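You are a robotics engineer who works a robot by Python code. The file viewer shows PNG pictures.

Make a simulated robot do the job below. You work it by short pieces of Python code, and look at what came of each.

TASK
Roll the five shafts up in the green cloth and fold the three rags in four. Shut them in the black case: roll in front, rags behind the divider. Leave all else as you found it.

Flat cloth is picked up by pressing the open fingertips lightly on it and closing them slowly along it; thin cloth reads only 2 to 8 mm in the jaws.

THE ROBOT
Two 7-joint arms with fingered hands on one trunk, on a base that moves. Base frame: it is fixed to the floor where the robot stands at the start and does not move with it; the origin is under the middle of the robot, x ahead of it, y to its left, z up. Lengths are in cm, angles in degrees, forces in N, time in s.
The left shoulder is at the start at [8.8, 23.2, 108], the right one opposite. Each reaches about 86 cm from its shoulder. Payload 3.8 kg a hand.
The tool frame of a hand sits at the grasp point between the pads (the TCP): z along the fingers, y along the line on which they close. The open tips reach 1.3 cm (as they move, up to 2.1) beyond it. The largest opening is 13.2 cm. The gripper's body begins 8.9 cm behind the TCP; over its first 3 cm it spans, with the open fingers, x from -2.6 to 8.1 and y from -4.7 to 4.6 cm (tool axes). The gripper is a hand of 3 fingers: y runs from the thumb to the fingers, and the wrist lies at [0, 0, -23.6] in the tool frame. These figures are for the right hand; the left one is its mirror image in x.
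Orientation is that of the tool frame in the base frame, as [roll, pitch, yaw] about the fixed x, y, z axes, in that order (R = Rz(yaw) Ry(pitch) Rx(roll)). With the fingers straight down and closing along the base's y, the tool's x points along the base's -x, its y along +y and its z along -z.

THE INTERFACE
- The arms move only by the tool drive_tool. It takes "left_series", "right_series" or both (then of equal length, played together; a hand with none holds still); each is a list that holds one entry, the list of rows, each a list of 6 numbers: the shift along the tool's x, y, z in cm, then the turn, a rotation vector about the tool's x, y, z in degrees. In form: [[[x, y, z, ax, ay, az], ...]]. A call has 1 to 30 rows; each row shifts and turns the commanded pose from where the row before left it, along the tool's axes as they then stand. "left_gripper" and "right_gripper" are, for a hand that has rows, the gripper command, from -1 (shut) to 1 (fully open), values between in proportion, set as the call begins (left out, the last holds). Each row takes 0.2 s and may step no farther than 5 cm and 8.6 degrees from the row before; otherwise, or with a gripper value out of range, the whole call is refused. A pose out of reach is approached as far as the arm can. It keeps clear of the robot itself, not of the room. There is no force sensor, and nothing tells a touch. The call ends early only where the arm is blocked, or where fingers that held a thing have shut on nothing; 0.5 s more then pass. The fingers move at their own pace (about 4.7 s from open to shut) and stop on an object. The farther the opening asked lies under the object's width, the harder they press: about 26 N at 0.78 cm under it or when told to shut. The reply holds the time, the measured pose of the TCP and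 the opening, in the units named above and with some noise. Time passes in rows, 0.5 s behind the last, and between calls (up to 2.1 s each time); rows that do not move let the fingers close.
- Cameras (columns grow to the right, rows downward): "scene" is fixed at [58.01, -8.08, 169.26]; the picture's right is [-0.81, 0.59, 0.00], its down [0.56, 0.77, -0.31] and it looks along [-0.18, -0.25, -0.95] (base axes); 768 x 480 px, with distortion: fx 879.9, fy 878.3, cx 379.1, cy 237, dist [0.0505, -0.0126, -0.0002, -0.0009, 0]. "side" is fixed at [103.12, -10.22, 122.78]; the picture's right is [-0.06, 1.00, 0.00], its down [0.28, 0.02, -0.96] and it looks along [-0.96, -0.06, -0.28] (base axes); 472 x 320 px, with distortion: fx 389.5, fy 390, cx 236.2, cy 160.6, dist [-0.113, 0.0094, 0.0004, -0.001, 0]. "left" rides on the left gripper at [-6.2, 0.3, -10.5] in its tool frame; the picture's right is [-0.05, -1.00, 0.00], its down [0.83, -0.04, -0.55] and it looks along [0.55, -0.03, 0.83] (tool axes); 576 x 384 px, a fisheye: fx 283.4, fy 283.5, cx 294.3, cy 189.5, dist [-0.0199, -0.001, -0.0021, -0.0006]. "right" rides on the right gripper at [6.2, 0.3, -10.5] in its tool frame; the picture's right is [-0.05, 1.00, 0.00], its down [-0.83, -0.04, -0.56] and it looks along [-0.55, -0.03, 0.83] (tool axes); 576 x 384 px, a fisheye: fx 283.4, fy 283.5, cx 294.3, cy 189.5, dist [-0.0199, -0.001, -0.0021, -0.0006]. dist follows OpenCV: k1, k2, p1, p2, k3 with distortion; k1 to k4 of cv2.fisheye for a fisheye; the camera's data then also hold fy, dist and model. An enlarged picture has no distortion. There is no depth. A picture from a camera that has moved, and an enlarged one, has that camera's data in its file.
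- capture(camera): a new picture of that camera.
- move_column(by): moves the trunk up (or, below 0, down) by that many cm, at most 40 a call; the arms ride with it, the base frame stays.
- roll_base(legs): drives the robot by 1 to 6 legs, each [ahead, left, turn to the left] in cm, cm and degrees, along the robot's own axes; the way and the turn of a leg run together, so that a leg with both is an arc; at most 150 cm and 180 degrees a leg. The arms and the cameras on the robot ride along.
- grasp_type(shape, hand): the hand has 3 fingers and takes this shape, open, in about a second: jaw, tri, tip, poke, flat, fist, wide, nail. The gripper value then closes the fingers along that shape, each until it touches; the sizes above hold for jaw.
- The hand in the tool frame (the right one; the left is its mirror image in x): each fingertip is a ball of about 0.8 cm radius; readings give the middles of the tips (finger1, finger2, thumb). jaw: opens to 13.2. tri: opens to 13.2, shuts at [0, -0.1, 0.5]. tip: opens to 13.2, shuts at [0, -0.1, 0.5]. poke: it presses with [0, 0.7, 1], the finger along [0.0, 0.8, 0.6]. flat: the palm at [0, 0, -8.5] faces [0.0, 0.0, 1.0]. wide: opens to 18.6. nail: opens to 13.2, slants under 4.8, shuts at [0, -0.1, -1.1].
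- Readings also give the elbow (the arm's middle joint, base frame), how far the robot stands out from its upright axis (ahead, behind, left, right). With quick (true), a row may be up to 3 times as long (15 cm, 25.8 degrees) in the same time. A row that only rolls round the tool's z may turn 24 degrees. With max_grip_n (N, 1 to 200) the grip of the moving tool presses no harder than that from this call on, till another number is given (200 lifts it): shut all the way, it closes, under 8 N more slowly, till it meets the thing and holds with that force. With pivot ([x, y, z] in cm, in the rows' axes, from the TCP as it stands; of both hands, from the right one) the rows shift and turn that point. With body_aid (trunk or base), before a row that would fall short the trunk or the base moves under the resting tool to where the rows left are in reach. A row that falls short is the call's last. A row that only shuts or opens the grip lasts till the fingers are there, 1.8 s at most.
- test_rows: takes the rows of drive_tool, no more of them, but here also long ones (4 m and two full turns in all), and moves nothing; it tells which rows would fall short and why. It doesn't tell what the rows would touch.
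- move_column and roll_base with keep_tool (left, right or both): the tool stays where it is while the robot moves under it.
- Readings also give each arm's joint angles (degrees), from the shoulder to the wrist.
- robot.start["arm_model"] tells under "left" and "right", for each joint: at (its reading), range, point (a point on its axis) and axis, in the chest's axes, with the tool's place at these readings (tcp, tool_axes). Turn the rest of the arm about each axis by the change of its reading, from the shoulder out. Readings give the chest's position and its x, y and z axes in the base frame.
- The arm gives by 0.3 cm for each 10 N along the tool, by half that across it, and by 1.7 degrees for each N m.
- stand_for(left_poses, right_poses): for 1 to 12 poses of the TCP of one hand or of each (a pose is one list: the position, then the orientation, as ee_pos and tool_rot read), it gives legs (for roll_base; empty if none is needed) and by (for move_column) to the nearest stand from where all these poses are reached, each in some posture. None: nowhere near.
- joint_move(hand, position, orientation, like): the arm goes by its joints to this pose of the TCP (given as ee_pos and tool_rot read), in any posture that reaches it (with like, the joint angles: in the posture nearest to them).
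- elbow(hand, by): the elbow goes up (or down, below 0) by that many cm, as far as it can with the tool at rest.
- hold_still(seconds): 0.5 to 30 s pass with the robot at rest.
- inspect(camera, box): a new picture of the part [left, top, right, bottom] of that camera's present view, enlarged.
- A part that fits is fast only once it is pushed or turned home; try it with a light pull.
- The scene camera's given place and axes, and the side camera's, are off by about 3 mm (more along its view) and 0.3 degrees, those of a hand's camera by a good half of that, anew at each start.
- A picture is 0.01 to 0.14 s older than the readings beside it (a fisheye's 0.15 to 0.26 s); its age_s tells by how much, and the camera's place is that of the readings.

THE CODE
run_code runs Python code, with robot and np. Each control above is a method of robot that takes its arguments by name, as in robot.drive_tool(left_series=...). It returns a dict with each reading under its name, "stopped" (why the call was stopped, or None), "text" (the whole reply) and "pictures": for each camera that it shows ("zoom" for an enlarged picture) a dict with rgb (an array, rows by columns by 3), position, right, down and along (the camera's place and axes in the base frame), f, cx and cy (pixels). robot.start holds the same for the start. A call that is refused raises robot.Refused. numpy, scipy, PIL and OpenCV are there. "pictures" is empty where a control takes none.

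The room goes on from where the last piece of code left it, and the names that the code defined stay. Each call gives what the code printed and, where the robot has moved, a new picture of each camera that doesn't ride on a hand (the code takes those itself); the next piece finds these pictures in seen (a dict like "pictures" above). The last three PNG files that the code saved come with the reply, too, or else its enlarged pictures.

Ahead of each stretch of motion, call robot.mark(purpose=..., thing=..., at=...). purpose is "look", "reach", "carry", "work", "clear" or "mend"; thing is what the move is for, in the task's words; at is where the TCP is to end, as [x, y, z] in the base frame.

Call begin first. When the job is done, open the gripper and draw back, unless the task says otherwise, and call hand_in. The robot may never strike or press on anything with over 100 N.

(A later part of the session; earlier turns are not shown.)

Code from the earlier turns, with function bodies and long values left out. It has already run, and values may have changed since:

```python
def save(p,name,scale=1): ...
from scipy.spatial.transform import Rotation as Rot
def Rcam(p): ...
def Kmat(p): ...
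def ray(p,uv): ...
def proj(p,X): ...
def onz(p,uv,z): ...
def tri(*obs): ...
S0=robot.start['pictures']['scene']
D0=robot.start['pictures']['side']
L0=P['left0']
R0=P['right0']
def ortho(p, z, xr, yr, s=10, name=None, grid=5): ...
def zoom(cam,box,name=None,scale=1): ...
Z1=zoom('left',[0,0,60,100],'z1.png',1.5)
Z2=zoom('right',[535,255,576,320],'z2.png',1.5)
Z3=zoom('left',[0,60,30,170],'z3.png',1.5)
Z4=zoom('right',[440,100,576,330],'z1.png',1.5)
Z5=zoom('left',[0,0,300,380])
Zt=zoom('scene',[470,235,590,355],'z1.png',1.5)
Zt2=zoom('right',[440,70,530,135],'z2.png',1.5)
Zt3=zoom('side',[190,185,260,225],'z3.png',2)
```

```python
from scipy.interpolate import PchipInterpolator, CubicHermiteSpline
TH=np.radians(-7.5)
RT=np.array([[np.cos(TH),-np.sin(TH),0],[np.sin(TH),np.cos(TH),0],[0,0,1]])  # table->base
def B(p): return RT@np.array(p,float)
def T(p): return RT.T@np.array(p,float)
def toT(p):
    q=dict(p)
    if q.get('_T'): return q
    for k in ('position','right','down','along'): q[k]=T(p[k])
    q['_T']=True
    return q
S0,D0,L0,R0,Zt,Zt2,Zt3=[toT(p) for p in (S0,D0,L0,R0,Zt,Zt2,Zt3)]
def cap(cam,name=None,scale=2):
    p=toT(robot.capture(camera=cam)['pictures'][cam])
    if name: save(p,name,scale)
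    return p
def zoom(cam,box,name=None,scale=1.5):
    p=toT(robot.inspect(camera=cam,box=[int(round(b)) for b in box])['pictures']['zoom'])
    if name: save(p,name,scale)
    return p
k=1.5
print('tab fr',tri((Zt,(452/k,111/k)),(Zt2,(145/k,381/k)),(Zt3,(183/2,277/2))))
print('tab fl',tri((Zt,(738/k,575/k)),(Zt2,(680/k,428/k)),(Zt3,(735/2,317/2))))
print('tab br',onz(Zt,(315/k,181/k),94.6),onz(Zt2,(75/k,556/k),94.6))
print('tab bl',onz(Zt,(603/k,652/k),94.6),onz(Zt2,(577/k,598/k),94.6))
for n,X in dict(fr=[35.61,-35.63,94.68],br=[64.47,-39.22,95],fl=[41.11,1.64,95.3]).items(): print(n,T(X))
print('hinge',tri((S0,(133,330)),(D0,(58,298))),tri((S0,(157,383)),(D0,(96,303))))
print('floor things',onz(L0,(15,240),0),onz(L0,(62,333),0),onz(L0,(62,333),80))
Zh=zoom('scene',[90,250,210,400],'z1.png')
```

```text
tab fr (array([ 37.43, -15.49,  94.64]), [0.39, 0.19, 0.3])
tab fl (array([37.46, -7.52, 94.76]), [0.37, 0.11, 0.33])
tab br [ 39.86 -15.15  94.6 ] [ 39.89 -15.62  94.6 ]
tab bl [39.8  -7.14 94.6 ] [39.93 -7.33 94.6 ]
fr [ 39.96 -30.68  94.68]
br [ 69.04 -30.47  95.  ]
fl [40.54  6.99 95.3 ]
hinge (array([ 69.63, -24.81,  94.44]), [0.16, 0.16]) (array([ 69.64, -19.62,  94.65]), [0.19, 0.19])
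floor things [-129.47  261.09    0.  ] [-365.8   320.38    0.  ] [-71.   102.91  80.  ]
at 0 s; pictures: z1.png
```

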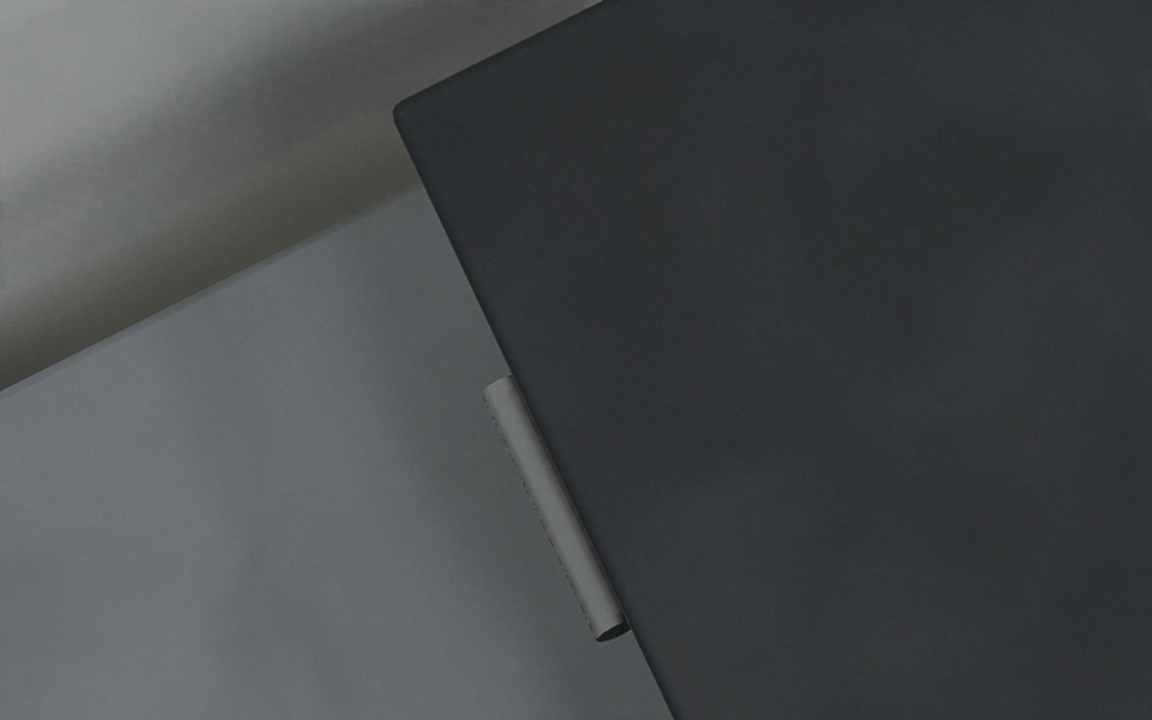

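```python
ST={'r':robot.start}
def Rbase(rpy): return Rot.from_euler('xyz',rpy,degrees=True).as_matrix()
def meas(h,r=None):
    r=r or ST['r']; return T(r[h+'_ee_pos']), RT.T@Rbase(r[h+'_tool_rot'])
CMD={h:meas(h) for h in ('left','right')}
GR={'left':1.0,'right':1.0}
def rot(ax,deg):
    ax={'u':[1,0,0],'v':[0,1,0],'z':[0,0,1]}.get(ax,ax) if isinstance(ax,str) else ax
    ax=np.array(ax,float); return Rot.from_rotvec(ax/np.linalg.norm(ax)*np.radians(deg)).as_matrix()
DOWN=np.array([[-1,0,0],[0,1,0],[0,0,-1.]])
def O(yaw=0,tu=0,tv=0):
    # yaw about z; tu: fingers tilt to +u ; tv: fingers tilt to +v
    return rot('v',-tu)@rot('u',tv)@rot('z',yaw)@DOWN
def frame(z,y):
    z=np.array(z,float);z/=np.linalg.norm(z);y=np.array(y,float);y=y-z*(y@z);y/=np.linalg.norm(y)
    return np.array([np.cross(y,z),y,z]).T
def ang(Ra,Rb): return np.degrees(Rot.from_matrix(Ra.T@Rb).magnitude())
def g(w): return float(np.clip(w/13.2*2-1,-1,1))
def pose6(p,R): return list(map(float,B(p)))+list(map(float,Rot.from_matrix(RT@R).as_euler('xyz',degrees=True)))
def traj(keys,v=3.5,w=7.0,n=None):
    """keys: {hand:[(p,R),...]} same length; v,w scalars or per segment; returns dense poses"""
    hs=list(keys); m=len(keys[hs[0]])
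    K={h:[CMD[h]]+[(np.array(p,float),R) for p,R in keys[h]] for h in hs}
    vs=np.broadcast_to(v,(m,));ws=np.broadcast_to(w,(m,))
    dur=np.array([max(max(np.linalg.norm(K[h][i+1][0]-K[h][i][0])/vs[i],ang(K[h][i+1][1],K[h][i][1])/ws[i]) for h in hs) for i in range(m)])
    dur=np.maximum(dur,0.3)
    if n is not None: dur=np.array(n,float)
    sc=1.0
    while True:
        N=int(np.ceil(dur.sum()*sc-1e-6)); t=np.r_[0,np.cumsum(dur)]/dur.sum()*N
        out={};ok=True
        for h in hs:
            Ps=np.array([k[0] for k in K[h]]);Q=Rot.from_matrix([k[1] for k in K[h]]).as_quat()
            for i in range(1,len(Q)):
                if Q[i]@Q[i-1]<0: Q[i]*=-1
            Y=np.c_[Ps,Q]
            d=PchipInterpolator(t,Y).derivative()(t)
            d[0]=0.6*(Y[1]-Y[0])/(t[1]-t[0]); d[-1]=0.5*(Y[-1]-Y[-2])/(t[-1]-t[-2])
            Yd=CubicHermiteSpline(t,Y,d)(np.arange(N+1))
            L=[(y[:3],Rot.from_quat(y[3:]).as_matrix()) for y in Yd]
            for a,b in zip(L[:-1],L[1:]):
                if np.linalg.norm(b[0]-a[0])>4.9 or ang(a[1],b[1])>8.4: ok=False
            out[h]=L[1:]
        if ok: return out
        sc*=1.05
def torows(start,L):
    rows=[];p,R=start
    for q,S in L:
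        rows.append([round(float(x),4) for x in np.r_[R.T@(q-p),np.degrees(Rot.from_matrix(R.T@S).as_rotvec())]]);p,R=q,S
    return rows
def show(r=None,hs=('left','right')):
    r=r or ST['r']
    for h in hs:
        p,R=meas(h,r)
        print(h,'p',p,'err',p-CMD[h][0],'aerr %.1f'%ang(R,CMD[h][1]),'w',r[h+'_gripper_width'],'q',r[h+'_joint angles'],'elb',T(r[h+'_elbow']).round(0))
    print('t',r['time'],'stopped',r['stopped'],'chest',T(r['chest position']))
def play(tr,grip=None,pre=0,post=0,quiet=False,**kw):
    hs=list(tr);grip=grip or {}
    tr={h:[CMD[h]]*pre+list(tr[h])+[(tr[h][-1] if len(tr[h]) else CMD[h])]*post for h in hs}
    N=len(tr[hs[0]]);nc=int(np.ceil(N/30));cuts=np.linspace(0,N,nc+1).round().astype(int)
    for a,b in zip(cuts[:-1],cuts[1:]):
        args={}
        for h in hs:
            args[h+'_series']=[torows(CMD[h],tr[h][a:b])]
            if h in grip and a==0: args[h+'_gripper']=g(grip[h]);GR[h]=g(grip[h])
        r=robot.drive_tool(**args,**kw);ST['r']=r
        for h in hs: CMD[h]=tr[h][b-1]
        if r['stopped']:
            print('STOPPED',r['text']);show(r,hs)
            for h in hs: CMD[h]=meas(h)
            raise RuntimeError('stopped')
    if not quiet: show(r,hs)
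    return r
def go(keys,v=3.5,w=7.0,n=None,grip=None,pre=0,post=0,quiet=False,**kw):
    return play(traj(keys,v,w,n),grip,pre,post,quiet,**kw)
def gripto(grip,rows=1,**kw): return play({h:[] for h in grip},grip,post=rows,**kw)
def test(keys,v=3.5,w=7.0):
    tr=traj(keys,v,w) ; args={}
    for h in tr:
        L=tr[h]
        if len(L)>30: L=[L[i] for i in np.linspace(0,len(L)-1,30).round().astype(int)]
        args[h+'_series']=[torows(CMD[h],L)]
    r=robot.test_rows(**args);print(len(tr[h]),'rows:',r['text']);return r
def mark(purpose,thing,at): robot.mark(purpose=purpose,thing=thing,at=[round(float(x),1) for x in B(at)])
def sync():
    for h in CMD: CMD[h]=meas(h)
# arm model
AM=robot.start['arm_model']
def chest(r=None):
    r=r or ST['r']; return T(r['chest position']), RT.T@np.array(r['chest axes']).T
def fk(h,q,ch=None):
    m=AM[h];cp,cR=ch or chest();R=np.eye(3);t=np.zeros(3);pts=[];axs=[]
    for i in range(7):
        a=np.array(m['axis'][i]);o=np.array(m['point'][i])
        pts.append(cp+cR@(R@o+t));axs.append(cR@R@a)
        Ri=rot(a,q[i]-m['at'][i]);t=R@(o-Ri@o)+t;R=R@Ri
    return cp+cR@(R@np.array(m['tcp'])+t),cR@R@np.array(m['tool_axes']).T,np.array(pts),np.array(axs)
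def ik(h,p,R,q0,ch=None,it=60,center=0.0):
    q=np.array(q0,float);rg=np.array(AM[h]['range'])
    for _ in range(it):
        pp,RR,pts,axs=fk(h,q,ch)
        e=np.r_[p-pp,20*Rot.from_matrix(R@RR.T).as_rotvec()]
        J=np.r_[np.cross(axs,pp-pts).T,20*axs.T]
        Jp=J.T@np.linalg.inv(J@J.T+1.0*np.eye(6))
        x=(q-rg.mean(1))/(rg[:,1]-rg[:,0])*2
        dq=np.degrees(Jp@e)+(np.eye(7)-Jp@J)@(-center*x**5*10)
        q=np.clip(q+dq*min(1,15/max(abs(dq).max(),1e-9)),rg[:,0],rg[:,1])
        if np.linalg.norm(e)<0.02 and center==0: break
    return q,np.linalg.norm(e),pts[3]
for h in CMD: print(fk(h,ST['r'][h+'_joint angles'])[0],CMD[h][0])
cp,cR=chest();CHB=(np.array([6+4.35,33,106.47]),np.array(robot.start['chest axes']).T)
def chk(h,L,ch=None,q=None):
    q=ST['r'][h+'_joint angles'] if q is None else q
    for p,R in L:
        q,e,el=ik(h,np.array(p,float),R,q,ch,center=1);print(h,np.array(p),q.round(0),'e %.1f'%e,'elb',el.round(0))
    return q
chk('left',[([50,50,90],O(0)),([50,68,90],O(0)),([46,30,88],O(90)),([40,40,87],O(90)),([40,40,87],O(90,30)),([55,40,87],O(90,-30)),([78,70,90],O(90,20)),([78,70,90],O(160,20))],CHB)
chk('right',[([40,20,87],O(0)),([40,20,87],O(90)),([40,20,87],O(90,30)),([55,20,87],O(90,-30)),([47,-12,90],O(90)),([62,-12,90],O(90)),([62,-12,90],O(0))],CHB)
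```

```text
[ 49.9    8.06 104.12] [ 49.94   8.1  104.1 ]
[ 41.36 -28.27 104.5 ] [ 41.35 -28.31 104.48]
left [50 50 90] [122.  74. -82. 120. -76.  85. -18.] e 0.0 elb [ 38.  77. 116.]
left [50 68 90] [107. 100. -74. 117. -76.  87. -48.] e 0.0 elb [ 26.  86. 115.]
left [46 30 88] [129.  40. -85. 109. -77.  80.  96.] e 0.0 elb [ 46.  60. 116.]
left [40 40 87] [125.  57. -83. 133. -80.  80. 103.] e 0.0 elb [ 44.  69. 115.]
left [40 40 87] [ 131.   46.  -90.  144. -109.   92.  136.] e 5.2 elb [ 45.  63. 117.]
left [55 40 87] [125.  41. -97.  70. -49.  96.  50.] e 0.0 elb [ 47.  61. 113.]
left [78 70 90] [114.  68. -81.  60. -86.  71.  18.] e 0.0 elb [ 41.  76. 112.]
left [78 70 90] [113.  68. -79.  60. -87.  72.  88.] e 0.0 elb [ 41.  76. 111.]
right [40 20 87] [170. -23. 147. 139.  84.  79.  37.] e 8.3 elb [ 29.  36. 121.]
right [40 20 87] [170. -23. 147. 139.  84.  79. -53.] e 8.3 elb [ 29.  36. 121.]
right [40 20 87] [170. -23. 147. 144. 125.  71. -77.] e 17.4 elb [ 29.  36. 121.]
right [55 20 87] [139. -16. 127.  75.  65. 107. -28.] e 0.0 elb [ 39.  31. 112.]
right [ 47 -12  90] [134.   9. 105. 113.  78.  87. -93.] e 0.0 elb [ 46.  18. 115.]
right [ 62 -12  90] [129.  15. 107.  77.  81.  91. -65.] e 0.0 elb [ 47.  14. 113.]
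right [ 62 -12  90] [129.  15. 107.  77.  81.  91.  25.] e 0.0 elb [ 47.  14. 113.]
at 0 s; pictures: none, as the robot has not moved
```

```python
CHB=(np.array([4+4.35,31,106.47]),np.array(robot.start['chest axes']).T)
HU,HZ=69.4,94.3
def lidpose(th,phi,psi,r=31.0,off=0.1,v=-11.5,flip=1):
    t=np.radians(th);d=np.array([-np.cos(t),0,np.sin(t)]);nrm=np.array([np.sin(t),0,np.cos(t)])
    p=np.array([HU,v,HZ])+r*d+off*nrm
    f=np.radians(phi);s=np.radians(psi)
    dd=np.array([-np.cos(f),0,np.sin(f)]);nn=np.array([np.sin(f),0,np.cos(f)])
    z=-dd*np.cos(s)+np.array([0,1,0])*np.sin(s)
    return p,frame(z,flip*nn)
for flip in (1,-1):
  for q0 in ([100,80,-70,120,-70,80,0],[0,50,0,120,0,0,0]):
    print(flip,q0)
    chk('right',[lidpose(0,25,15,r=36,flip=flip),lidpose(0,25,15,flip=flip),lidpose(20,28,10,flip=flip),lidpose(45,35,0,flip=flip),lidpose(70,42,-10,flip=flip),lidpose(97,48,-20,flip=flip)],CHB,q0)
chk('right',[([40,22,87],O(90)),([40,22,87],O(90,15)),([55,22,87],O(90,-30)),([55,22,87],O(90,40)),([68,22,87],O(90)),([47,-12,90],O(90)),([62,-12,90],O(90)),([62,-12,90],O(0))],CHB,[125,57,-83,133,-80,80,-90])
```

```text
1 [100, 80, -70, 120, -70, 80, 0]
right [ 33.4 -11.5  94.4] [  35.  147.  -98.  144. -108.  -65. -163.] e 4.9 elb [ 12. -14. 130.]
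right [ 38.4 -11.5  94.4] [  51.  147.  -92.  144. -105.  -47. -157.] e 5.1 elb [  8. -15. 129.]
right [ 40.3 -11.5 105. ] [  74.  147.  -76.  144. -144.  -30.  -93.] e 19.5 elb [  3. -17. 126.]
right [ 47.55 -11.5  116.29] [  61.  147.  -43.  125. -164.  -32.  -36.] e 20.3 elb [  7. -15. 129.]
right [ 58.89 -11.5  123.46] [  30.  147.  -28.   96. -164.  -38.  -16.] e 21.9 elb [ 16. -12. 131.]
right [ 73.28 -11.5  125.06] [   2.  147.  -24.   71. -164.  -43.   -2.] e 33.7 elb [ 24. -12. 128.]
1 [0, 50, 0, 120, 0, 0, 0]
right [ 33.4 -11.5  94.4] [-59.  42.  65. 144. -45.  24. 131.] e 0.0 elb [-16. -13. 109.]
right [ 38.4 -11.5  94.4] [-64.  57.  66. 141. -40.  11. 130.] e 0.0 elb [-11. -18. 113.]
right [ 40.3 -11.5 105. ] [-66.  57.  97. 141. -61.  22. 172.] e 3.5 elb [-10. -17. 116.]
right [ 47.55 -11.5  116.29] [-66.  50. 128. 134. -44.  21. 172.] e 22.5 elb [-14. -14. 116.]
right [ 58.89 -11.5  123.46] [-66.  44. 135. 127. -33.  16. 172.] e 39.0 elb [-16. -12. 116.]
right [ 73.28 -11.5  125.06] [-66.  44. 133. 128.   2.   1. 143.] e 56.9 elb [-16. -12. 116.]
-1 [100, 80, -70, 120, -70, 80, 0]
right [ 33.4 -11.5  94.4] [  68.  147. -110.  144.   52.   42. -146.] e 10.3 elb [  3. -17. 126.]
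right [ 38.4 -11.5  94.4] [  66.  147.  -99.  144.   67.   37. -152.] e 6.3 elb [  4. -16. 126.]
right [ 40.3 -11.5 105. ] [ 88. 147. -78. 144.   7.  24. -68.] e 18.2 elb [  1. -18. 123.]
right [ 47.55 -11.5  116.29] [120. 136. -56. 127. -77.  64.  29.] e 0.0 elb [  4. -22. 116.]
right [ 58.89 -11.5  123.46] [ 129.   98.  -52.   98. -100.   96.   31.] e 0.0 elb [ 24. -21. 119.]
right [ 73.28 -11.5  125.06] [ 145.   70.  -77.   55. -111.   91.   18.] e 0.0 elb [ 35. -10. 124.]
-1 [0, 50, 0, 120, 0, 0, 0]
right [ 33.4 -11.5  94.4] [-26.  29.  73. 144. -75.  58. -20.] e 0.3 elb [-13. -11.  91.]
right [ 38.4 -11.5  94.4] [-19.  38.  67. 142. -85.  57. -10.] e 0.0 elb [ -8. -15.  90.]
right [ 40.3 -11.5 105. ] [-16.  58.  84. 141. -85.  68.  15.] e 0.0 elb [ -2. -22.  96.]
right [ 47.55 -11.5  116.29] [ -9.  92.  87. 122. -90.  85.  33.] e 0.0 elb [ 11. -25. 110.]
right [ 58.89 -11.5  123.46] [  9. 123.  57.  90. -89.  83.  31.] e 0.0 elb [ 19. -19. 123.]
right [ 73.28 -11.5  125.06] [-22. 147.  70.  37. -88.  80.  13.] e 9.5 elb [ 30.  -9. 125.]
right [40 22 87] [ 102.   55.  -58.  132.  -86.  100. -172.] e 30.9 elb [ 42.  -7. 106.]
right [40 22 87] [ 137.   59.  -96.  143.  -95.   73. -172.] e 26.0 elb [ 40.  -5. 120.]
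right [55 22 87] [ 109.   24.  -55.   30.  -80.  115. -172.] e 52.6 elb [ 45.  10. 103.]
right [55 22 87] [ 170.   12. -147.  133. -152.   22. -172.] e 16.3 elb [ 33.  21. 130.]
right [68 22 87] [ 153.   23. -147.   60. -164.  -67. -166.] e 22.4 elb [ 40.  15. 124.]
right [ 47 -12  90] [ 169.  105. -133.   60. -164. -115. -172.] e 47.2 elb [ 20. -22. 119.]
right [ 62 -12  90] [ 152.   64. -147.   46. -164.  -99. -172.] e 34.5 elb [ 36.  -8. 124.]
right [ 62 -12  90] [ 170.   79. -147.   64. -164.  -90. -107.] e 44.2 elb [ 28. -14. 127.]
at 0 s; pictures: none, as the robot has not moved
```

```python
q0=chk('right',[([40,22,87],O(90)),([40,22,87],O(90,15)),([55,22,87],O(90,-30)),([55,22,87],O(90,40)),([68,22,87],O(90)),([47,-12,90],O(90)),([62,-12,90],O(90)),([62,-12,90],O(180))],CHB,[125,57,-83,133,-80,80,100])
for flip,q7 in ((1,-100),(1,100),(-1,30)):
  for phi,psi in ((40,0),(40,20),(35,30)):
    print(flip,phi,psi)
    chk('right',[lidpose(97,48,-15,flip=flip),lidpose(70,45,-5,flip=flip),lidpose(45,phi,psi/2,flip=flip),lidpose(20,phi,psi,flip=flip),lidpose(0,phi,psi,flip=flip),lidpose(0,phi,psi,r=35,flip=flip)],CHB,[140,70,-77,55,-100,90,q7])
```

```text
right [40 22 87] [124.  61. -83. 132. -80.  80.  97.] e 0.0 elb [ 41.  -8. 115.]
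right [40 22 87] [125.  59. -84. 143. -96.  83. 112.] e 0.0 elb [ 41.  -6. 116.]
right [55 22 87] [125.  41. -99.  64. -49.  99.  45.] e 0.0 elb [ 45.   3. 113.]
right [55 22 87] [ 120.   59.  -90.  132. -129.   84.  106.] e 0.0 elb [ 41.  -7. 113.]
right [68 22 87] [123.  40. -89.  59. -75.  85.  44.] e 0.0 elb [ 45.   3. 112.]
right [ 47 -12  90] [100. 109. -71. 112. -75.  85.  27.] e 0.0 elb [ 19. -23. 115.]
right [ 62 -12  90] [114.  83. -84.  74. -77.  89.  16.] e 0.0 elb [ 33. -17. 114.]
right [ 62 -12  90] [115.  83. -85.  74. -77.  89. -74.] e 0.0 elb [ 33. -17. 114.]
1 40 0
right [ 73.28 -11.5  125.06] [ 147.   71.  -81.   54. -104.   88. -164.] e 0.0 elb [ 34. -10. 125.]
right [ 58.89 -11.5  123.46] [ 132.   98.  -54.   93.  -94.   96. -153.] e 0.0 elb [ 24. -20. 119.]
right [ 47.55 -11.5  116.29] [ 123.  131.  -56.  123.  -76.   73. -151.] e 0.0 elb [  6. -23. 116.]
right [ 40.3 -11.5 105. ] [ 136.  147.  -79.  144.  -82.   64. -156.] e 4.1 elb [ -1. -21. 110.]
right [ 38.4 -11.5  94.4] [  86.  147.  -87.  144. -122.   11. -127.] e 6.2 elb [  1. -18. 123.]
right [ 34.4 -11.5  94.4] [  82.  147.  -92.  144. -126.    4. -129.] e 9.5 elb [  1. -18. 123.]
1 40 20
right [ 73.28 -11.5  125.06] [ 147.   71.  -81.   54. -104.   88. -164.] e 0.0 elb [ 34. -10. 125.]
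right [ 58.89 -11.5  123.46] [ 132.   98.  -54.   93.  -94.   96. -153.] e 0.0 elb [ 24. -20. 119.]
right [ 47.55 -11.5  116.29] [ 131.  132.  -65.  118.  -68.   71. -162.] e 0.0 elb [  6. -23. 114.]
right [ 40.3 -11.5 105. ] [ 149.  147.  -91.  131.  -64.   70. -172.] e 4.2 elb [  1. -22. 106.]
right [ 38.4 -11.5  94.4] [ 138.  147. -107.  140.  -70.   54. -172.] e 9.6 elb [ -0. -22. 108.]
right [ 34.4 -11.5  94.4] [ 139.  147. -103.  144.  -69.   61. -172.] e 12.5 elb [ -0. -22. 108.]
1 35 30
right [ 73.28 -11.5  125.06] [ 147.   71.  -81.   54. -104.   88. -164.] e 0.0 elb [ 34. -10. 125.]
right [ 58.89 -11.5  123.46] [ 132.   98.  -54.   93.  -94.   96. -153.] e 0.0 elb [ 24. -20. 119.]
right [ 47.55 -11.5  116.29] [ 138.  135.  -73.  118.  -65.   66. -168.] e 0.0 elb [  5. -23. 112.]
right [ 40.3 -11.5 105. ] [ 159.  147.  -99.  126.  -59.   73. -172.] e 6.2 elb [  3. -23. 104.]
right [ 38.4 -11.5  94.4] [ 149.  147. -112.  135.  -65.   61. -172.] e 11.2 elb [  1. -22. 105.]
right [ 34.4 -11.5  94.4] [ 148.  147. -107.  140.  -65.   68. -172.] e 13.6 elb [  1. -22. 106.]
1 40 0
right [ 73.28 -11.5  125.06] [ 125.   57.  -18.   53. -151.  107.  172.] e 3.3 elb [ 40.  -6. 118.]
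right [ 58.89 -11.5  123.46] [ 106.   65.    8.   94. -137.  115.  172.] e 11.4 elb [ 38. -13. 111.]
right [ 47.55 -11.5  116.29] [ 43.  88.  50. 119. -94. 108. 172.] e 14.2 elb [ 20. -24. 106.]
right [ 40.3 -11.5 105. ] [ -5.  71.  83. 141. -90.  91. 172.] e 13.8 elb [  5. -25.  99.]
right [ 38.4 -11.5  94.4] [  20.   38.   70.  144. -107.  113.  172.] e 5.7 elb [ 11. -15.  81.]
right [ 34.4 -11.5  94.4] [ -4.  39.  79. 144. -97.  93. 172.] e 6.6 elb [ -2. -16.  86.]
1 40 20
right [ 73.28 -11.5  125.06] [ 125.   57.  -18.   53. -151.  107.  172.] e 3.3 elb [ 40.  -6. 118.]
right [ 58.89 -11.5  123.46] [ 106.   65.    8.   94. -137.  115.  172.] e 11.4 elb [ 38. -13. 111.]
right [ 47.55 -11.5  116.29] [  7.  91.  75. 113. -81.  90. 172.] e 11.6 elb [ 14. -25. 108.]
right [ 40.3 -11.5 105. ] [-57.  66.  97. 128. -52.  50. 172.] e 0.6 elb [ -6. -21. 113.]
right [ 38.4 -11.5  94.4] [-52.  60.  75. 135. -62.  39. 166.] e 0.0 elb [ -9. -20. 109.]
right [ 34.4 -11.5  94.4] [-51.  51.  76. 138. -59.  45. 161.] e 0.0 elb [-12. -17. 107.]
1 35 30
right [ 73.28 -11.5  125.06] [ 125.   57.  -18.   53. -151.  107.  172.] e 3.3 elb [ 40.  -6. 118.]
right [ 58.89 -11.5  123.46] [ 106.   65.    8.   94. -137.  115.  172.] e 11.4 elb [ 38. -13. 111.]
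right [ 47.55 -11.5  116.29] [ -9.  88.  85. 114. -76.  79. 172.] e 9.5 elb [ 10. -26. 108.]
right [ 40.3 -11.5 105. ] [-49.  66.  88. 123. -41.  52. 158.] e 0.0 elb [ -5. -22. 110.]
right [ 38.4 -11.5  94.4] [-46.  59.  68. 128. -46.  44. 144.] e 0.0 elb [ -8. -21. 106.]
right [ 34.4 -11.5  94.4] [-45.  51.  70. 130. -46.  51. 143.] e 0.0 elb [-12. -18. 104.]
-1 40 0
right [ 73.28 -11.5  125.06] [ 144.   71.  -75.   54. -108.   90.   15.] e 0.0 elb [ 35. -10. 124.]
right [ 58.89 -11.5  123.46] [131.  98. -53.  93. -94.  96.  27.] e 0.0 elb [ 24. -20. 119.]
right [ 47.55 -11.5  116.29] [118. 133. -52. 123. -75.  71.  28.] e 0.0 elb [  6. -22. 117.]
right [ 40.3 -11.5 105. ] [133. 147. -77. 144. -81.  62.  24.] e 4.5 elb [ -1. -21. 111.]
right [ 38.4 -11.5  94.4] [  95.  147.  -90.  144. -110.   18.   39.] e 6.1 elb [ -0. -19. 120.]
right [ 34.4 -11.5  94.4] [  87.  147.  -93.  144. -108.    7.   32.] e 9.6 elb [  1. -18. 122.]
-1 40 20
right [ 73.28 -11.5  125.06] [ 144.   71.  -75.   54. -108.   90.   15.] e 0.0 elb [ 35. -10. 124.]
right [ 58.89 -11.5  123.46] [131.  98. -53.  93. -94.  96.  27.] e 0.0 elb [ 24. -20. 119.]
right [ 47.55 -11.5  116.29] [120. 134. -58. 117. -63.  67.  16.] e 0.0 elb [  5. -22. 116.]
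right [ 40.3 -11.5 105. ] [125. 147. -83. 131. -49.  54. -11.] e 6.2 elb [ -1. -21. 113.]
right [ 38.4 -11.5  94.4] [ 88. 147. -94. 138.  -5.  27. -70.] e 8.1 elb [  0. -18. 122.]
right [ 34.4 -11.5  94.4] [  68.  147.  -94.  141.   26.   37. -104.] e 12.5 elb [  4. -16. 126.]
-1 35 30
right [ 73.28 -11.5  125.06] [ 144.   71.  -75.   54. -108.   90.   15.] e 0.0 elb [ 35. -10. 124.]
right [ 58.89 -11.5  123.46] [131.  98. -53.  93. -94.  96.  27.] e 0.0 elb [ 24. -20. 119.]
right [ 47.55 -11.5  116.29] [124. 138. -65. 118. -58.  60.   8.] e 0.0 elb [  3. -22. 115.]
right [ 40.3 -11.5 105. ] [114. 147. -87. 126. -24.  50. -40.] e 6.5 elb [ -1. -20. 116.]
right [ 38.4 -11.5  94.4] [  78.  147.  -96.  130.   23.   40. -102.] e 3.4 elb [  2. -17. 124.]
right [ 34.4 -11.5  94.4] [  56.  147.  -95.  132.   41.   54. -124.] e 5.5 elb [  7. -15. 128.]
at 0 s; pictures: none, as the robot has not moved
```

```python
for flip in (1,-1):
  for phi,psi in ((30,-45),(40,-35),(30,-55)):
    print(flip,phi,psi)
    q=chk('left',[([42,2,102],rot('z',0)@O(45*flip,0,0))])
    q=chk('left',[lidpose(0,phi,psi,r=36,flip=flip),lidpose(0,phi,psi,flip=flip),lidpose(20,phi+5,psi,flip=flip),lidpose(45,phi+12,psi,flip=flip),lidpose(70,52,psi,flip=flip),lidpose(97,60,-45,flip=flip),lidpose(107,60,-45,flip=flip)],None,q)
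```

```text
1 30 -45
left [ 42   2 102] [142.  41. -79.  96. -62.  92.  34.] e 0.0 elb [ 34.  31. 123.]
left [ 33.4 -11.5  94.4] [ 123.   29.  -91.  144. -164.   83.  -55.] e 3.3 elb [ 38.  27. 111.]
left [ 38.4 -11.5  94.4] [  99.   32.  -72.  140. -164.   76.  -84.] e 1.5 elb [36. 32. 98.]
left [ 40.3 -11.5 105. ] [ 118.   39.  -62.  135. -138.   70.  -80.] e 0.0 elb [ 37.  33. 111.]
left [ 47.55 -11.5  116.29] [ 130.   43.  -56.  111. -108.   60. -100.] e 0.0 elb [ 35.  34. 118.]
left [ 58.89 -11.5  123.46] [ 136.   31.  -50.   67.  -88.   67. -131.] e 0.0 elb [ 36.  26. 120.]
left [ 73.28 -11.5  125.06] [ 146.   11.  -51.    7.  -74.   71. -167.] e 6.3 elb [ 35.  18. 121.]
left [ 78.56 -11.5  123.92] [ 142.   10.  -54.    7.  -70.   66. -170.] e 10.0 elb [ 36.  18. 119.]
1 40 -35
left [ 42   2 102] [142.  41. -79.  96. -62.  92.  34.] e 0.0 elb [ 34.  31. 123.]
left [ 33.4 -11.5  94.4] [ 132.   26.  -85.  143. -146.   85.  -47.] e 0.0 elb [ 37.  24. 116.]
left [ 38.4 -11.5  94.4] [ 124.   31.  -82.  137. -148.   78.  -60.] e 0.0 elb [ 38.  28. 112.]
left [ 40.3 -11.5 105. ] [ 131.   38.  -66.  129. -121.   73.  -73.] e 0.0 elb [ 36.  30. 118.]
left [ 47.55 -11.5  116.29] [137.  38. -57. 101. -97.  72. -99.] e 0.0 elb [ 35.  30. 121.]
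left [ 58.89 -11.5  123.46] [ 142.   29.  -54.   63.  -91.   74. -127.] e 0.0 elb [ 35.  24. 123.]
left [ 73.28 -11.5  125.06] [ 147.    9.  -49.    3.  -76.   72. -169.] e 6.5 elb [ 34.  17. 121.]
left [ 78.56 -11.5  123.92] [ 143.    9.  -52.    3.  -73.   68. -172.] e 10.3 elb [ 35.  17. 119.]
1 30 -55
left [ 42   2 102] [142.  41. -79.  96. -62.  92.  34.] e 0.0 elb [ 34.  31. 123.]
left [ 33.4 -11.5  94.4] [  77.   27.  -60.  144. -164.   72. -106.] e 2.5 elb [30. 33. 87.]
left [ 38.4 -11.5  94.4] [  72.   26.  -51.  138. -159.   65. -117.] e 0.0 elb [29. 33. 85.]
left [ 40.3 -11.5 105. ] [ 102.   37.  -50.  135. -138.   63.  -97.] e 0.0 elb [ 36.  35. 102.]
left [ 47.55 -11.5  116.29] [ 123.   45.  -52.  111. -105.   51. -107.] e 0.0 elb [ 35.  36. 114.]
left [ 58.89 -11.5  123.46] [ 129.   32.  -44.   69.  -84.   63. -137.] e 0.0 elb [ 37.  28. 117.]
left [ 73.28 -11.5  125.06] [ 145.   12.  -52.    9.  -73.   69. -166.] e 5.9 elb [ 35.  18. 121.]
left [ 78.56 -11.5  123.92] [ 142.   11.  -57.    9.  -67.   63. -169.] e 9.3 elb [ 36.  18. 119.]
-1 30 -45
left [ 42   2 102] [142.  41. -79.  96. -62.  92. -56.] e 0.0 elb [ 34.  31. 123.]
left [ 33.4 -11.5  94.4] [ 110.   28.  -82.  144. -164.   86.  111.] e 3.4 elb [ 38.  28. 104.]
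left [ 38.4 -11.5  94.4] [  91.   29.  -66.  140. -164.   78.   87.] e 1.4 elb [35. 32. 94.]
left [ 40.3 -11.5 105. ] [ 113.   36.  -57.  135. -139.   74.   95.] e 0.0 elb [ 37.  32. 108.]
left [ 47.55 -11.5  116.29] [ 127.   42.  -52.  111. -109.   63.   79.] e 0.0 elb [ 36.  33. 117.]
left [ 58.89 -11.5  123.46] [136.  31. -50.  67. -87.  67.  49.] e 0.0 elb [ 36.  27. 120.]
left [ 73.28 -11.5  125.06] [146.  11. -52.   7. -73.  71.  13.] e 6.3 elb [ 35.  18. 121.]
left [ 78.56 -11.5  123.92] [142.  11. -56.   7. -68.  66.  10.] e 10.0 elb [ 36.  18. 119.]
-1 40 -35
left [ 42   2 102] [142.  41. -79.  96. -62.  92. -56.] e 0.0 elb [ 34.  31. 123.]
left [ 33.4 -11.5  94.4] [ 123.   24.  -79.  142. -148.   90.  124.] e 0.0 elb [ 38.  24. 110.]
left [ 38.4 -11.5  94.4] [ 116.   30.  -76.  137. -148.   83.  113.] e 0.0 elb [ 38.  28. 108.]
left [ 40.3 -11.5 105. ] [ 128.   36.  -63.  128. -122.   76.  105.] e 0.0 elb [ 37.  30. 116.]
left [ 47.55 -11.5  116.29] [136.  38. -56. 101. -98.  73.  81.] e 0.0 elb [ 35.  30. 121.]
left [ 58.89 -11.5  123.46] [142.  29. -54.  63. -91.  74.  53.] e 0.0 elb [ 35.  24. 123.]
left [ 73.28 -11.5  125.06] [147.   9. -49.   3. -75.  72.  11.] e 6.5 elb [ 34.  17. 121.]
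left [ 78.56 -11.5  123.92] [143.   9. -53.   3. -72.  68.   8.] e 10.3 elb [ 35.  17. 119.]
-1 30 -55
left [ 42   2 102] [142.  41. -79.  96. -62.  92. -56.] e 0.0 elb [ 34.  31. 123.]
left [ 33.4 -11.5  94.4] [  63.   17.  -51.  144. -164.   76.   55.] e 1.3 elb [25. 29. 80.]
left [ 38.4 -11.5  94.4] [  62.   16.  -43.  138. -158.   71.   47.] e 0.0 elb [24. 29. 80.]
left [ 40.3 -11.5 105. ] [  96.   32.  -44.  135. -138.   69.   77.] e 0.0 elb [36. 33. 98.]
left [ 47.55 -11.5  116.29] [ 118.   42.  -46.  111. -107.   56.   70.] e 0.0 elb [ 36.  35. 112.]
left [ 58.89 -11.5  123.46] [130.  33. -46.  69. -82.  62.  42.] e 0.0 elb [ 37.  28. 117.]
left [ 73.28 -11.5  125.06] [146.  12. -55.   9. -70.  69.  14.] e 5.9 elb [ 35.  18. 121.]
left [ 78.56 -11.5  123.92] [142.  12. -60.   9. -64.  63.  11.] e 9.2 elb [ 36.  18. 119.]
at 0 s; pictures: none, as the robot has not moved
```

```python
def CH(u,v): return (np.array([u+4.35,v,106.47]),np.array(robot.start['chest axes']).T)
for su,sv in ((0,31),(3,31),(0,36),(3,36)):
  for phi,psi in ((45,0),(45,15),(52,5)):
    q=[140,70,-77,55,-100,90,20];out=[]
    for p,R in [lidpose(100,45,-20,flip=-1),lidpose(70,45,-5,flip=-1),lidpose(45,phi,psi/2,flip=-1),lidpose(20,phi,psi,flip=-1),lidpose(0,phi,psi,flip=-1),lidpose(0,phi,psi,r=34,flip=-1)]:
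        q,e,el=ik('right',p,R,q,CH(su,sv),center=0.5);out.append((q.round(0),round(e,1)))
    print(su,sv,phi,psi,[o[1] for o in out],out[0][0],out[-2][0],out[-1][0])
```

```text
0 31 45 0 [np.float64(0.0), np.float64(0.0), np.float64(0.0), np.float64(0.0), np.float64(2.0), np.float64(4.3)] [ 145.   59.  -81.   35. -110.   81.   12.] [ 105.  147.  -87.  144. -101.   34.   36.] [103. 147. -88. 144. -97.  31.  30.]
0 31 45 15 [np.float64(0.0), np.float64(0.0), np.float64(0.0), np.float64(0.0), np.float64(2.3), np.float64(7.1)] [ 145.   59.  -81.   35. -110.   81.   12.] [102. 147. -91. 136. -54.  28. -15.] [ 96. 147. -90. 140. -40.  27. -29.]
0 31 52 5 [np.float64(0.0), np.float64(0.0), np.float64(0.0), np.float64(0.0), np.float64(0.0), np.float64(4.3)] [ 145.   59.  -81.   35. -110.   81.   12.] [106. 147. -84. 141. -81.  41.  20.] [109. 147. -86. 144. -78.  43.  15.]
3 31 45 0 [np.float64(0.0), np.float64(0.0), np.float64(0.0), np.float64(1.0), np.float64(4.3), np.float64(7.2)] [ 144.   67.  -78.   51. -112.   86.   18.] [105. 147. -88. 144. -97.  32.  30.] [100. 147. -88. 144. -92.  27.  23.]
3 31 45 15 [np.float64(0.0), np.float64(0.0), np.float64(0.0), np.float64(2.4), np.float64(7.1), np.float64(12.3)] [ 144.   67.  -78.   51. -112.   86.   18.] [ 99. 147. -91. 140. -45.  28. -25.] [ 91. 147. -92. 143. -27.  29. -46.]
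3 31 52 5 [np.float64(0.0), np.float64(0.0), np.float64(0.0), np.float64(0.0), np.float64(4.2), np.float64(6.8)] [ 144.   67.  -78.   51. -112.   86.   18.] [110. 147. -87. 144. -79.  43.  15.] [110. 147. -88. 144. -75.  44.   9.]
0 36 45 0 [np.float64(0.0), np.float64(0.0), np.float64(0.0), np.float64(0.0), np.float64(3.6), np.float64(9.4)] [ 145.   57.  -82.   21. -107.   77.    0.] [100. 147. -88. 139. -86.  28.  16.] [ 96. 147. -89. 143. -75.  24.   4.]
0 36 45 15 [np.float64(0.0), np.float64(0.0), np.float64(0.0), np.float64(0.0), np.float64(1.9), np.float64(6.2)] [ 145.   57.  -82.   21. -107.   77.    0.] [100. 147. -93. 127. -40.  32. -32.] [ 91. 147. -92. 130. -25.  30. -48.]
0 36 52 5 [np.float64(0.0), np.float64(0.0), np.float64(0.0), np.float64(0.0), np.float64(0.6), np.float64(5.4)] [ 145.   57.  -82.   21. -107.   77.    0.] [104. 147. -87. 132. -71.  40.   4.] [103. 147. -88. 136. -67.  39.  -2.]
3 36 45 0 [np.float64(0.0), np.float64(0.0), np.float64(0.0), np.float64(2.8), np.float64(9.3), np.float64(13.3)] [ 143.   69.  -78.   44. -111.   83.   11.] [ 98. 147. -89. 143. -77.  25.   5.] [ 92. 147. -90. 144. -61.  21. -13.]
3 36 45 15 [np.float64(0.0), np.float64(0.0), np.float64(0.0), np.float64(2.8), np.float64(6.2), np.float64(10.4)] [ 143.   69.  -78.   44. -111.   83.   11.] [ 96. 147. -93. 130. -32.  32. -42.] [ 84. 147. -93. 133.  -9.  32. -65.]
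3 36 52 5 [np.float64(0.0), np.float64(0.0), np.float64(0.0), np.float64(0.0), np.float64(5.3), np.float64(10.6)] [ 143.   69.  -78.   44. -111.   83.   11.] [105. 147. -88. 135. -68.  40.  -1.] [102. 147. -89. 139. -61.  39. -11.]
at 0 s; pictures: none, as the robot has not moved
```

```python
mark('reach','the green cloth and the shafts',[53,33,104])
r=robot.roll_base(legs=[[5.0,31.5,-7.2]]);ST['r']=r;sync();print(r['text'])
show()
L1=cap('left','z1.png');R1=cap('right','z2.png')
```

```text
time: 3.1
left_ee_pos: [57.44, 24.96, 104.07]
left_tool_rot: [-180.0, -0.2, 172.0]
left_gripper_width: 13.18
left_shape: jaw
left_fingertips: [[-1.2, 7.43, 0.52], [1.22, 7.35, 0.47], [0.01, -7.5, 0.57]]
left_joint angles: [142.5, 44.6, -84.1, 80.9, -62.7, 96.4, -22.4]
left_elbow: [47.61, 52.7, 123.11]
right_ee_pos: [39.63, -7.91, 104.47]
right_tool_rot: [-179.8, 0.2, 172.1]
right_gripper_width: 13.18
right_shape: jaw
right_fingertips: [[1.17, 7.42, 0.5], [-1.22, 7.42, 0.48], [-0.07, -7.44, 0.43]]
right_joint angles: [152.0, -7.9, 93.4, 120.0, 58.1, 99.8, 5.9]
right_elbow: [37.99, 21.19, 121.39]
trunk travel left (down, up): [-36.5, 11.6]
robot x, y, heading: [7.11, 30.04, -7.8]
stands out: [59.0, 28.0, 35.0, 42.0]
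chest position: [11.46, 29.66, 106.46]
chest axes: [[0.8771, -0.1192, -0.4653], [0.1342, 0.991, -0.001], [0.4612, -0.0616, 0.8851]]
left p [ 53.69  32.24 104.07] err [0. 0. 0.] aerr 0.0 w 13.18 q [142.5, 44.6, -84.1, 80.9, -62.7, 96.4, -22.4] elb [ 40.  58. 123.]
right p [ 40.32  -2.67 104.47] err [0. 0. 0.] aerr 0.0 w 13.18 q [152.0, -7.9, 93.4, 120.0, 58.1, 99.8, 5.9] elb [ 35.  26. 121.]
t 3.1 stopped None chest [  7.49  30.9  106.46]
at 3 s; pictures: scene, side, z1.png, z2.png
```

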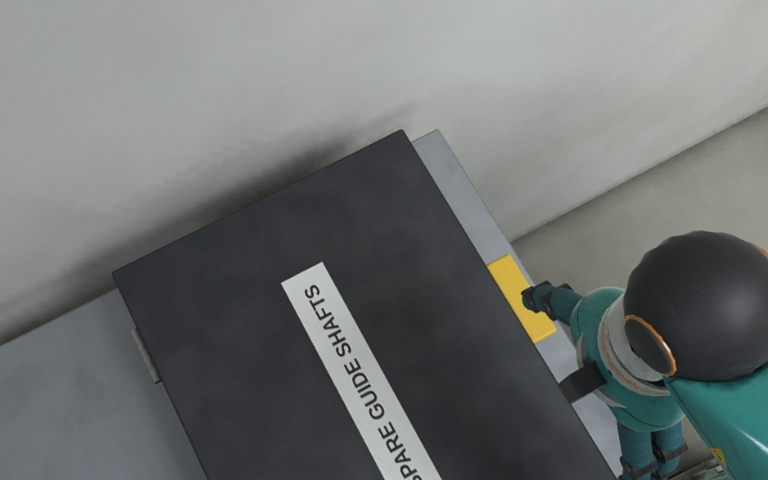

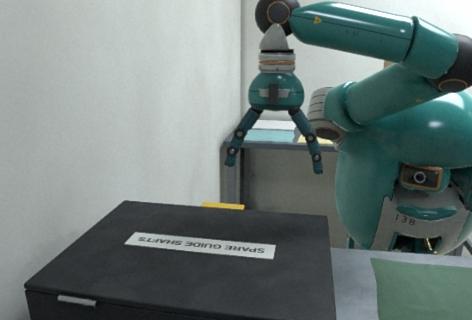

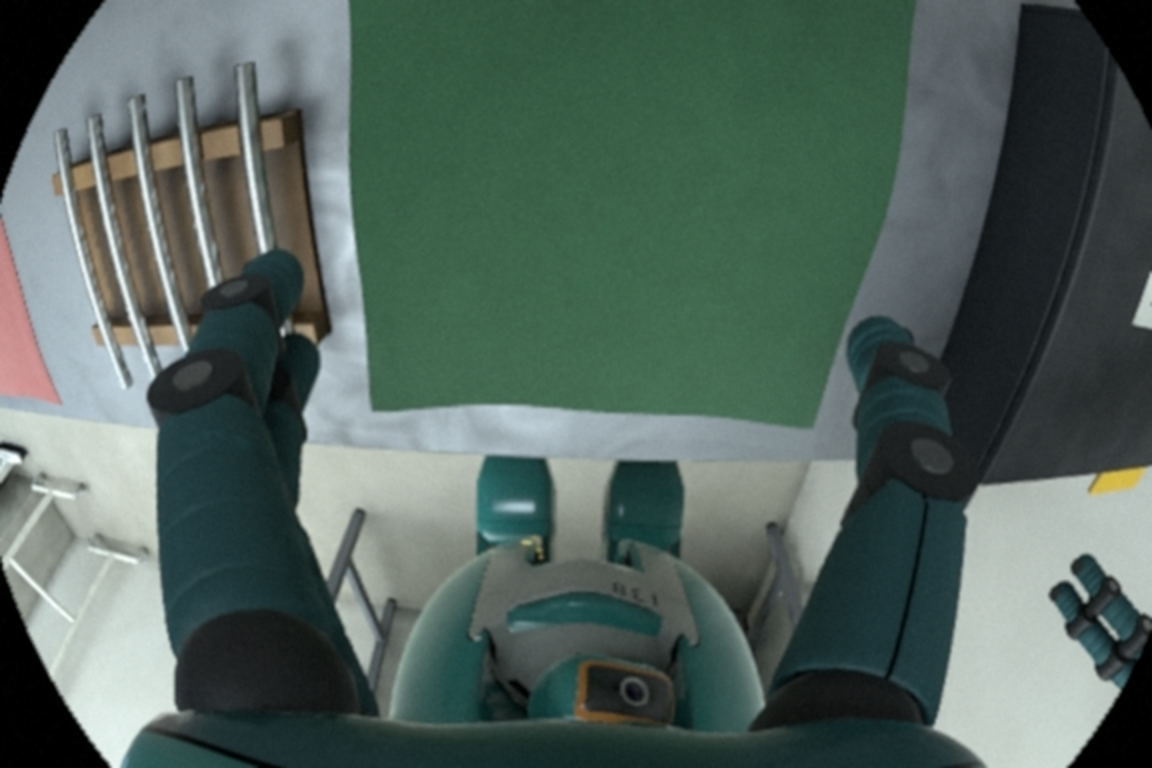

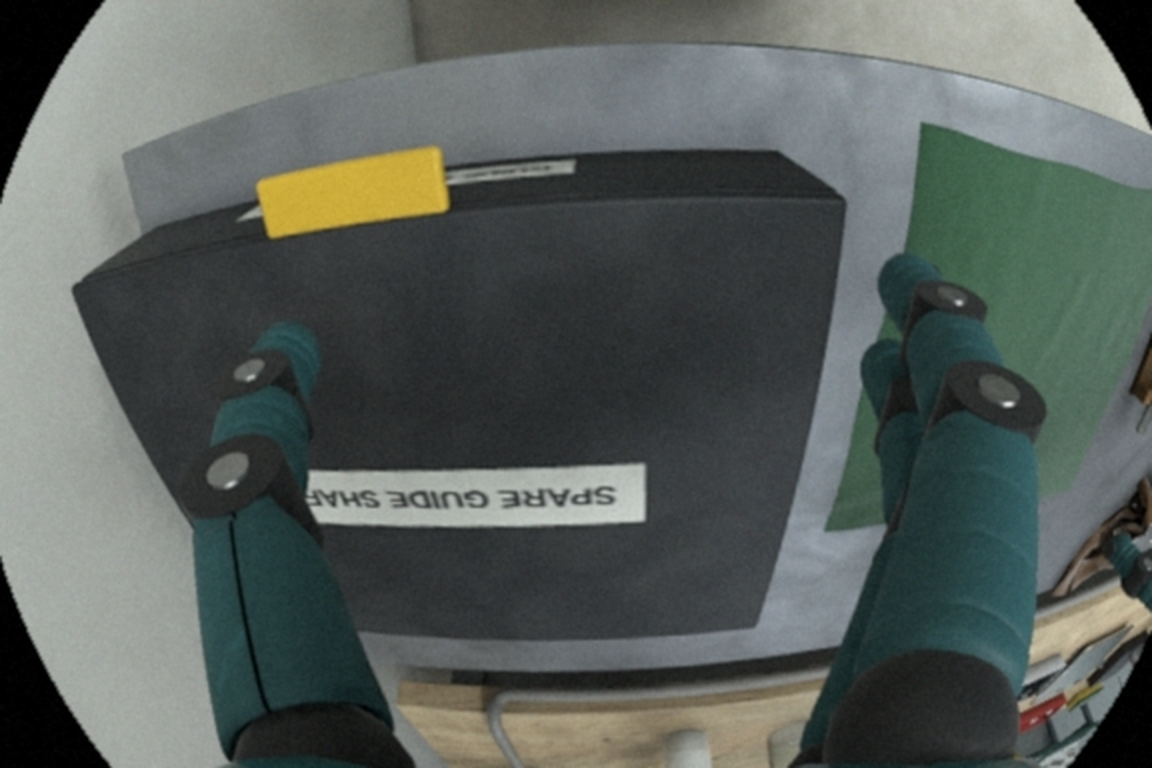

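```python
Z5=zoom('left',[0,0,300,380])
b=ortho(Z5,86,(25,90),(0,120),9,'z1.png')
Z6=zoom('right',[520,220,576,320],'z2.png')
Z7=zoom('left',[0,100,40,230],'z3.png')
```

```text
at 3 s; pictures: z1.png, z2.png, z3.png
```

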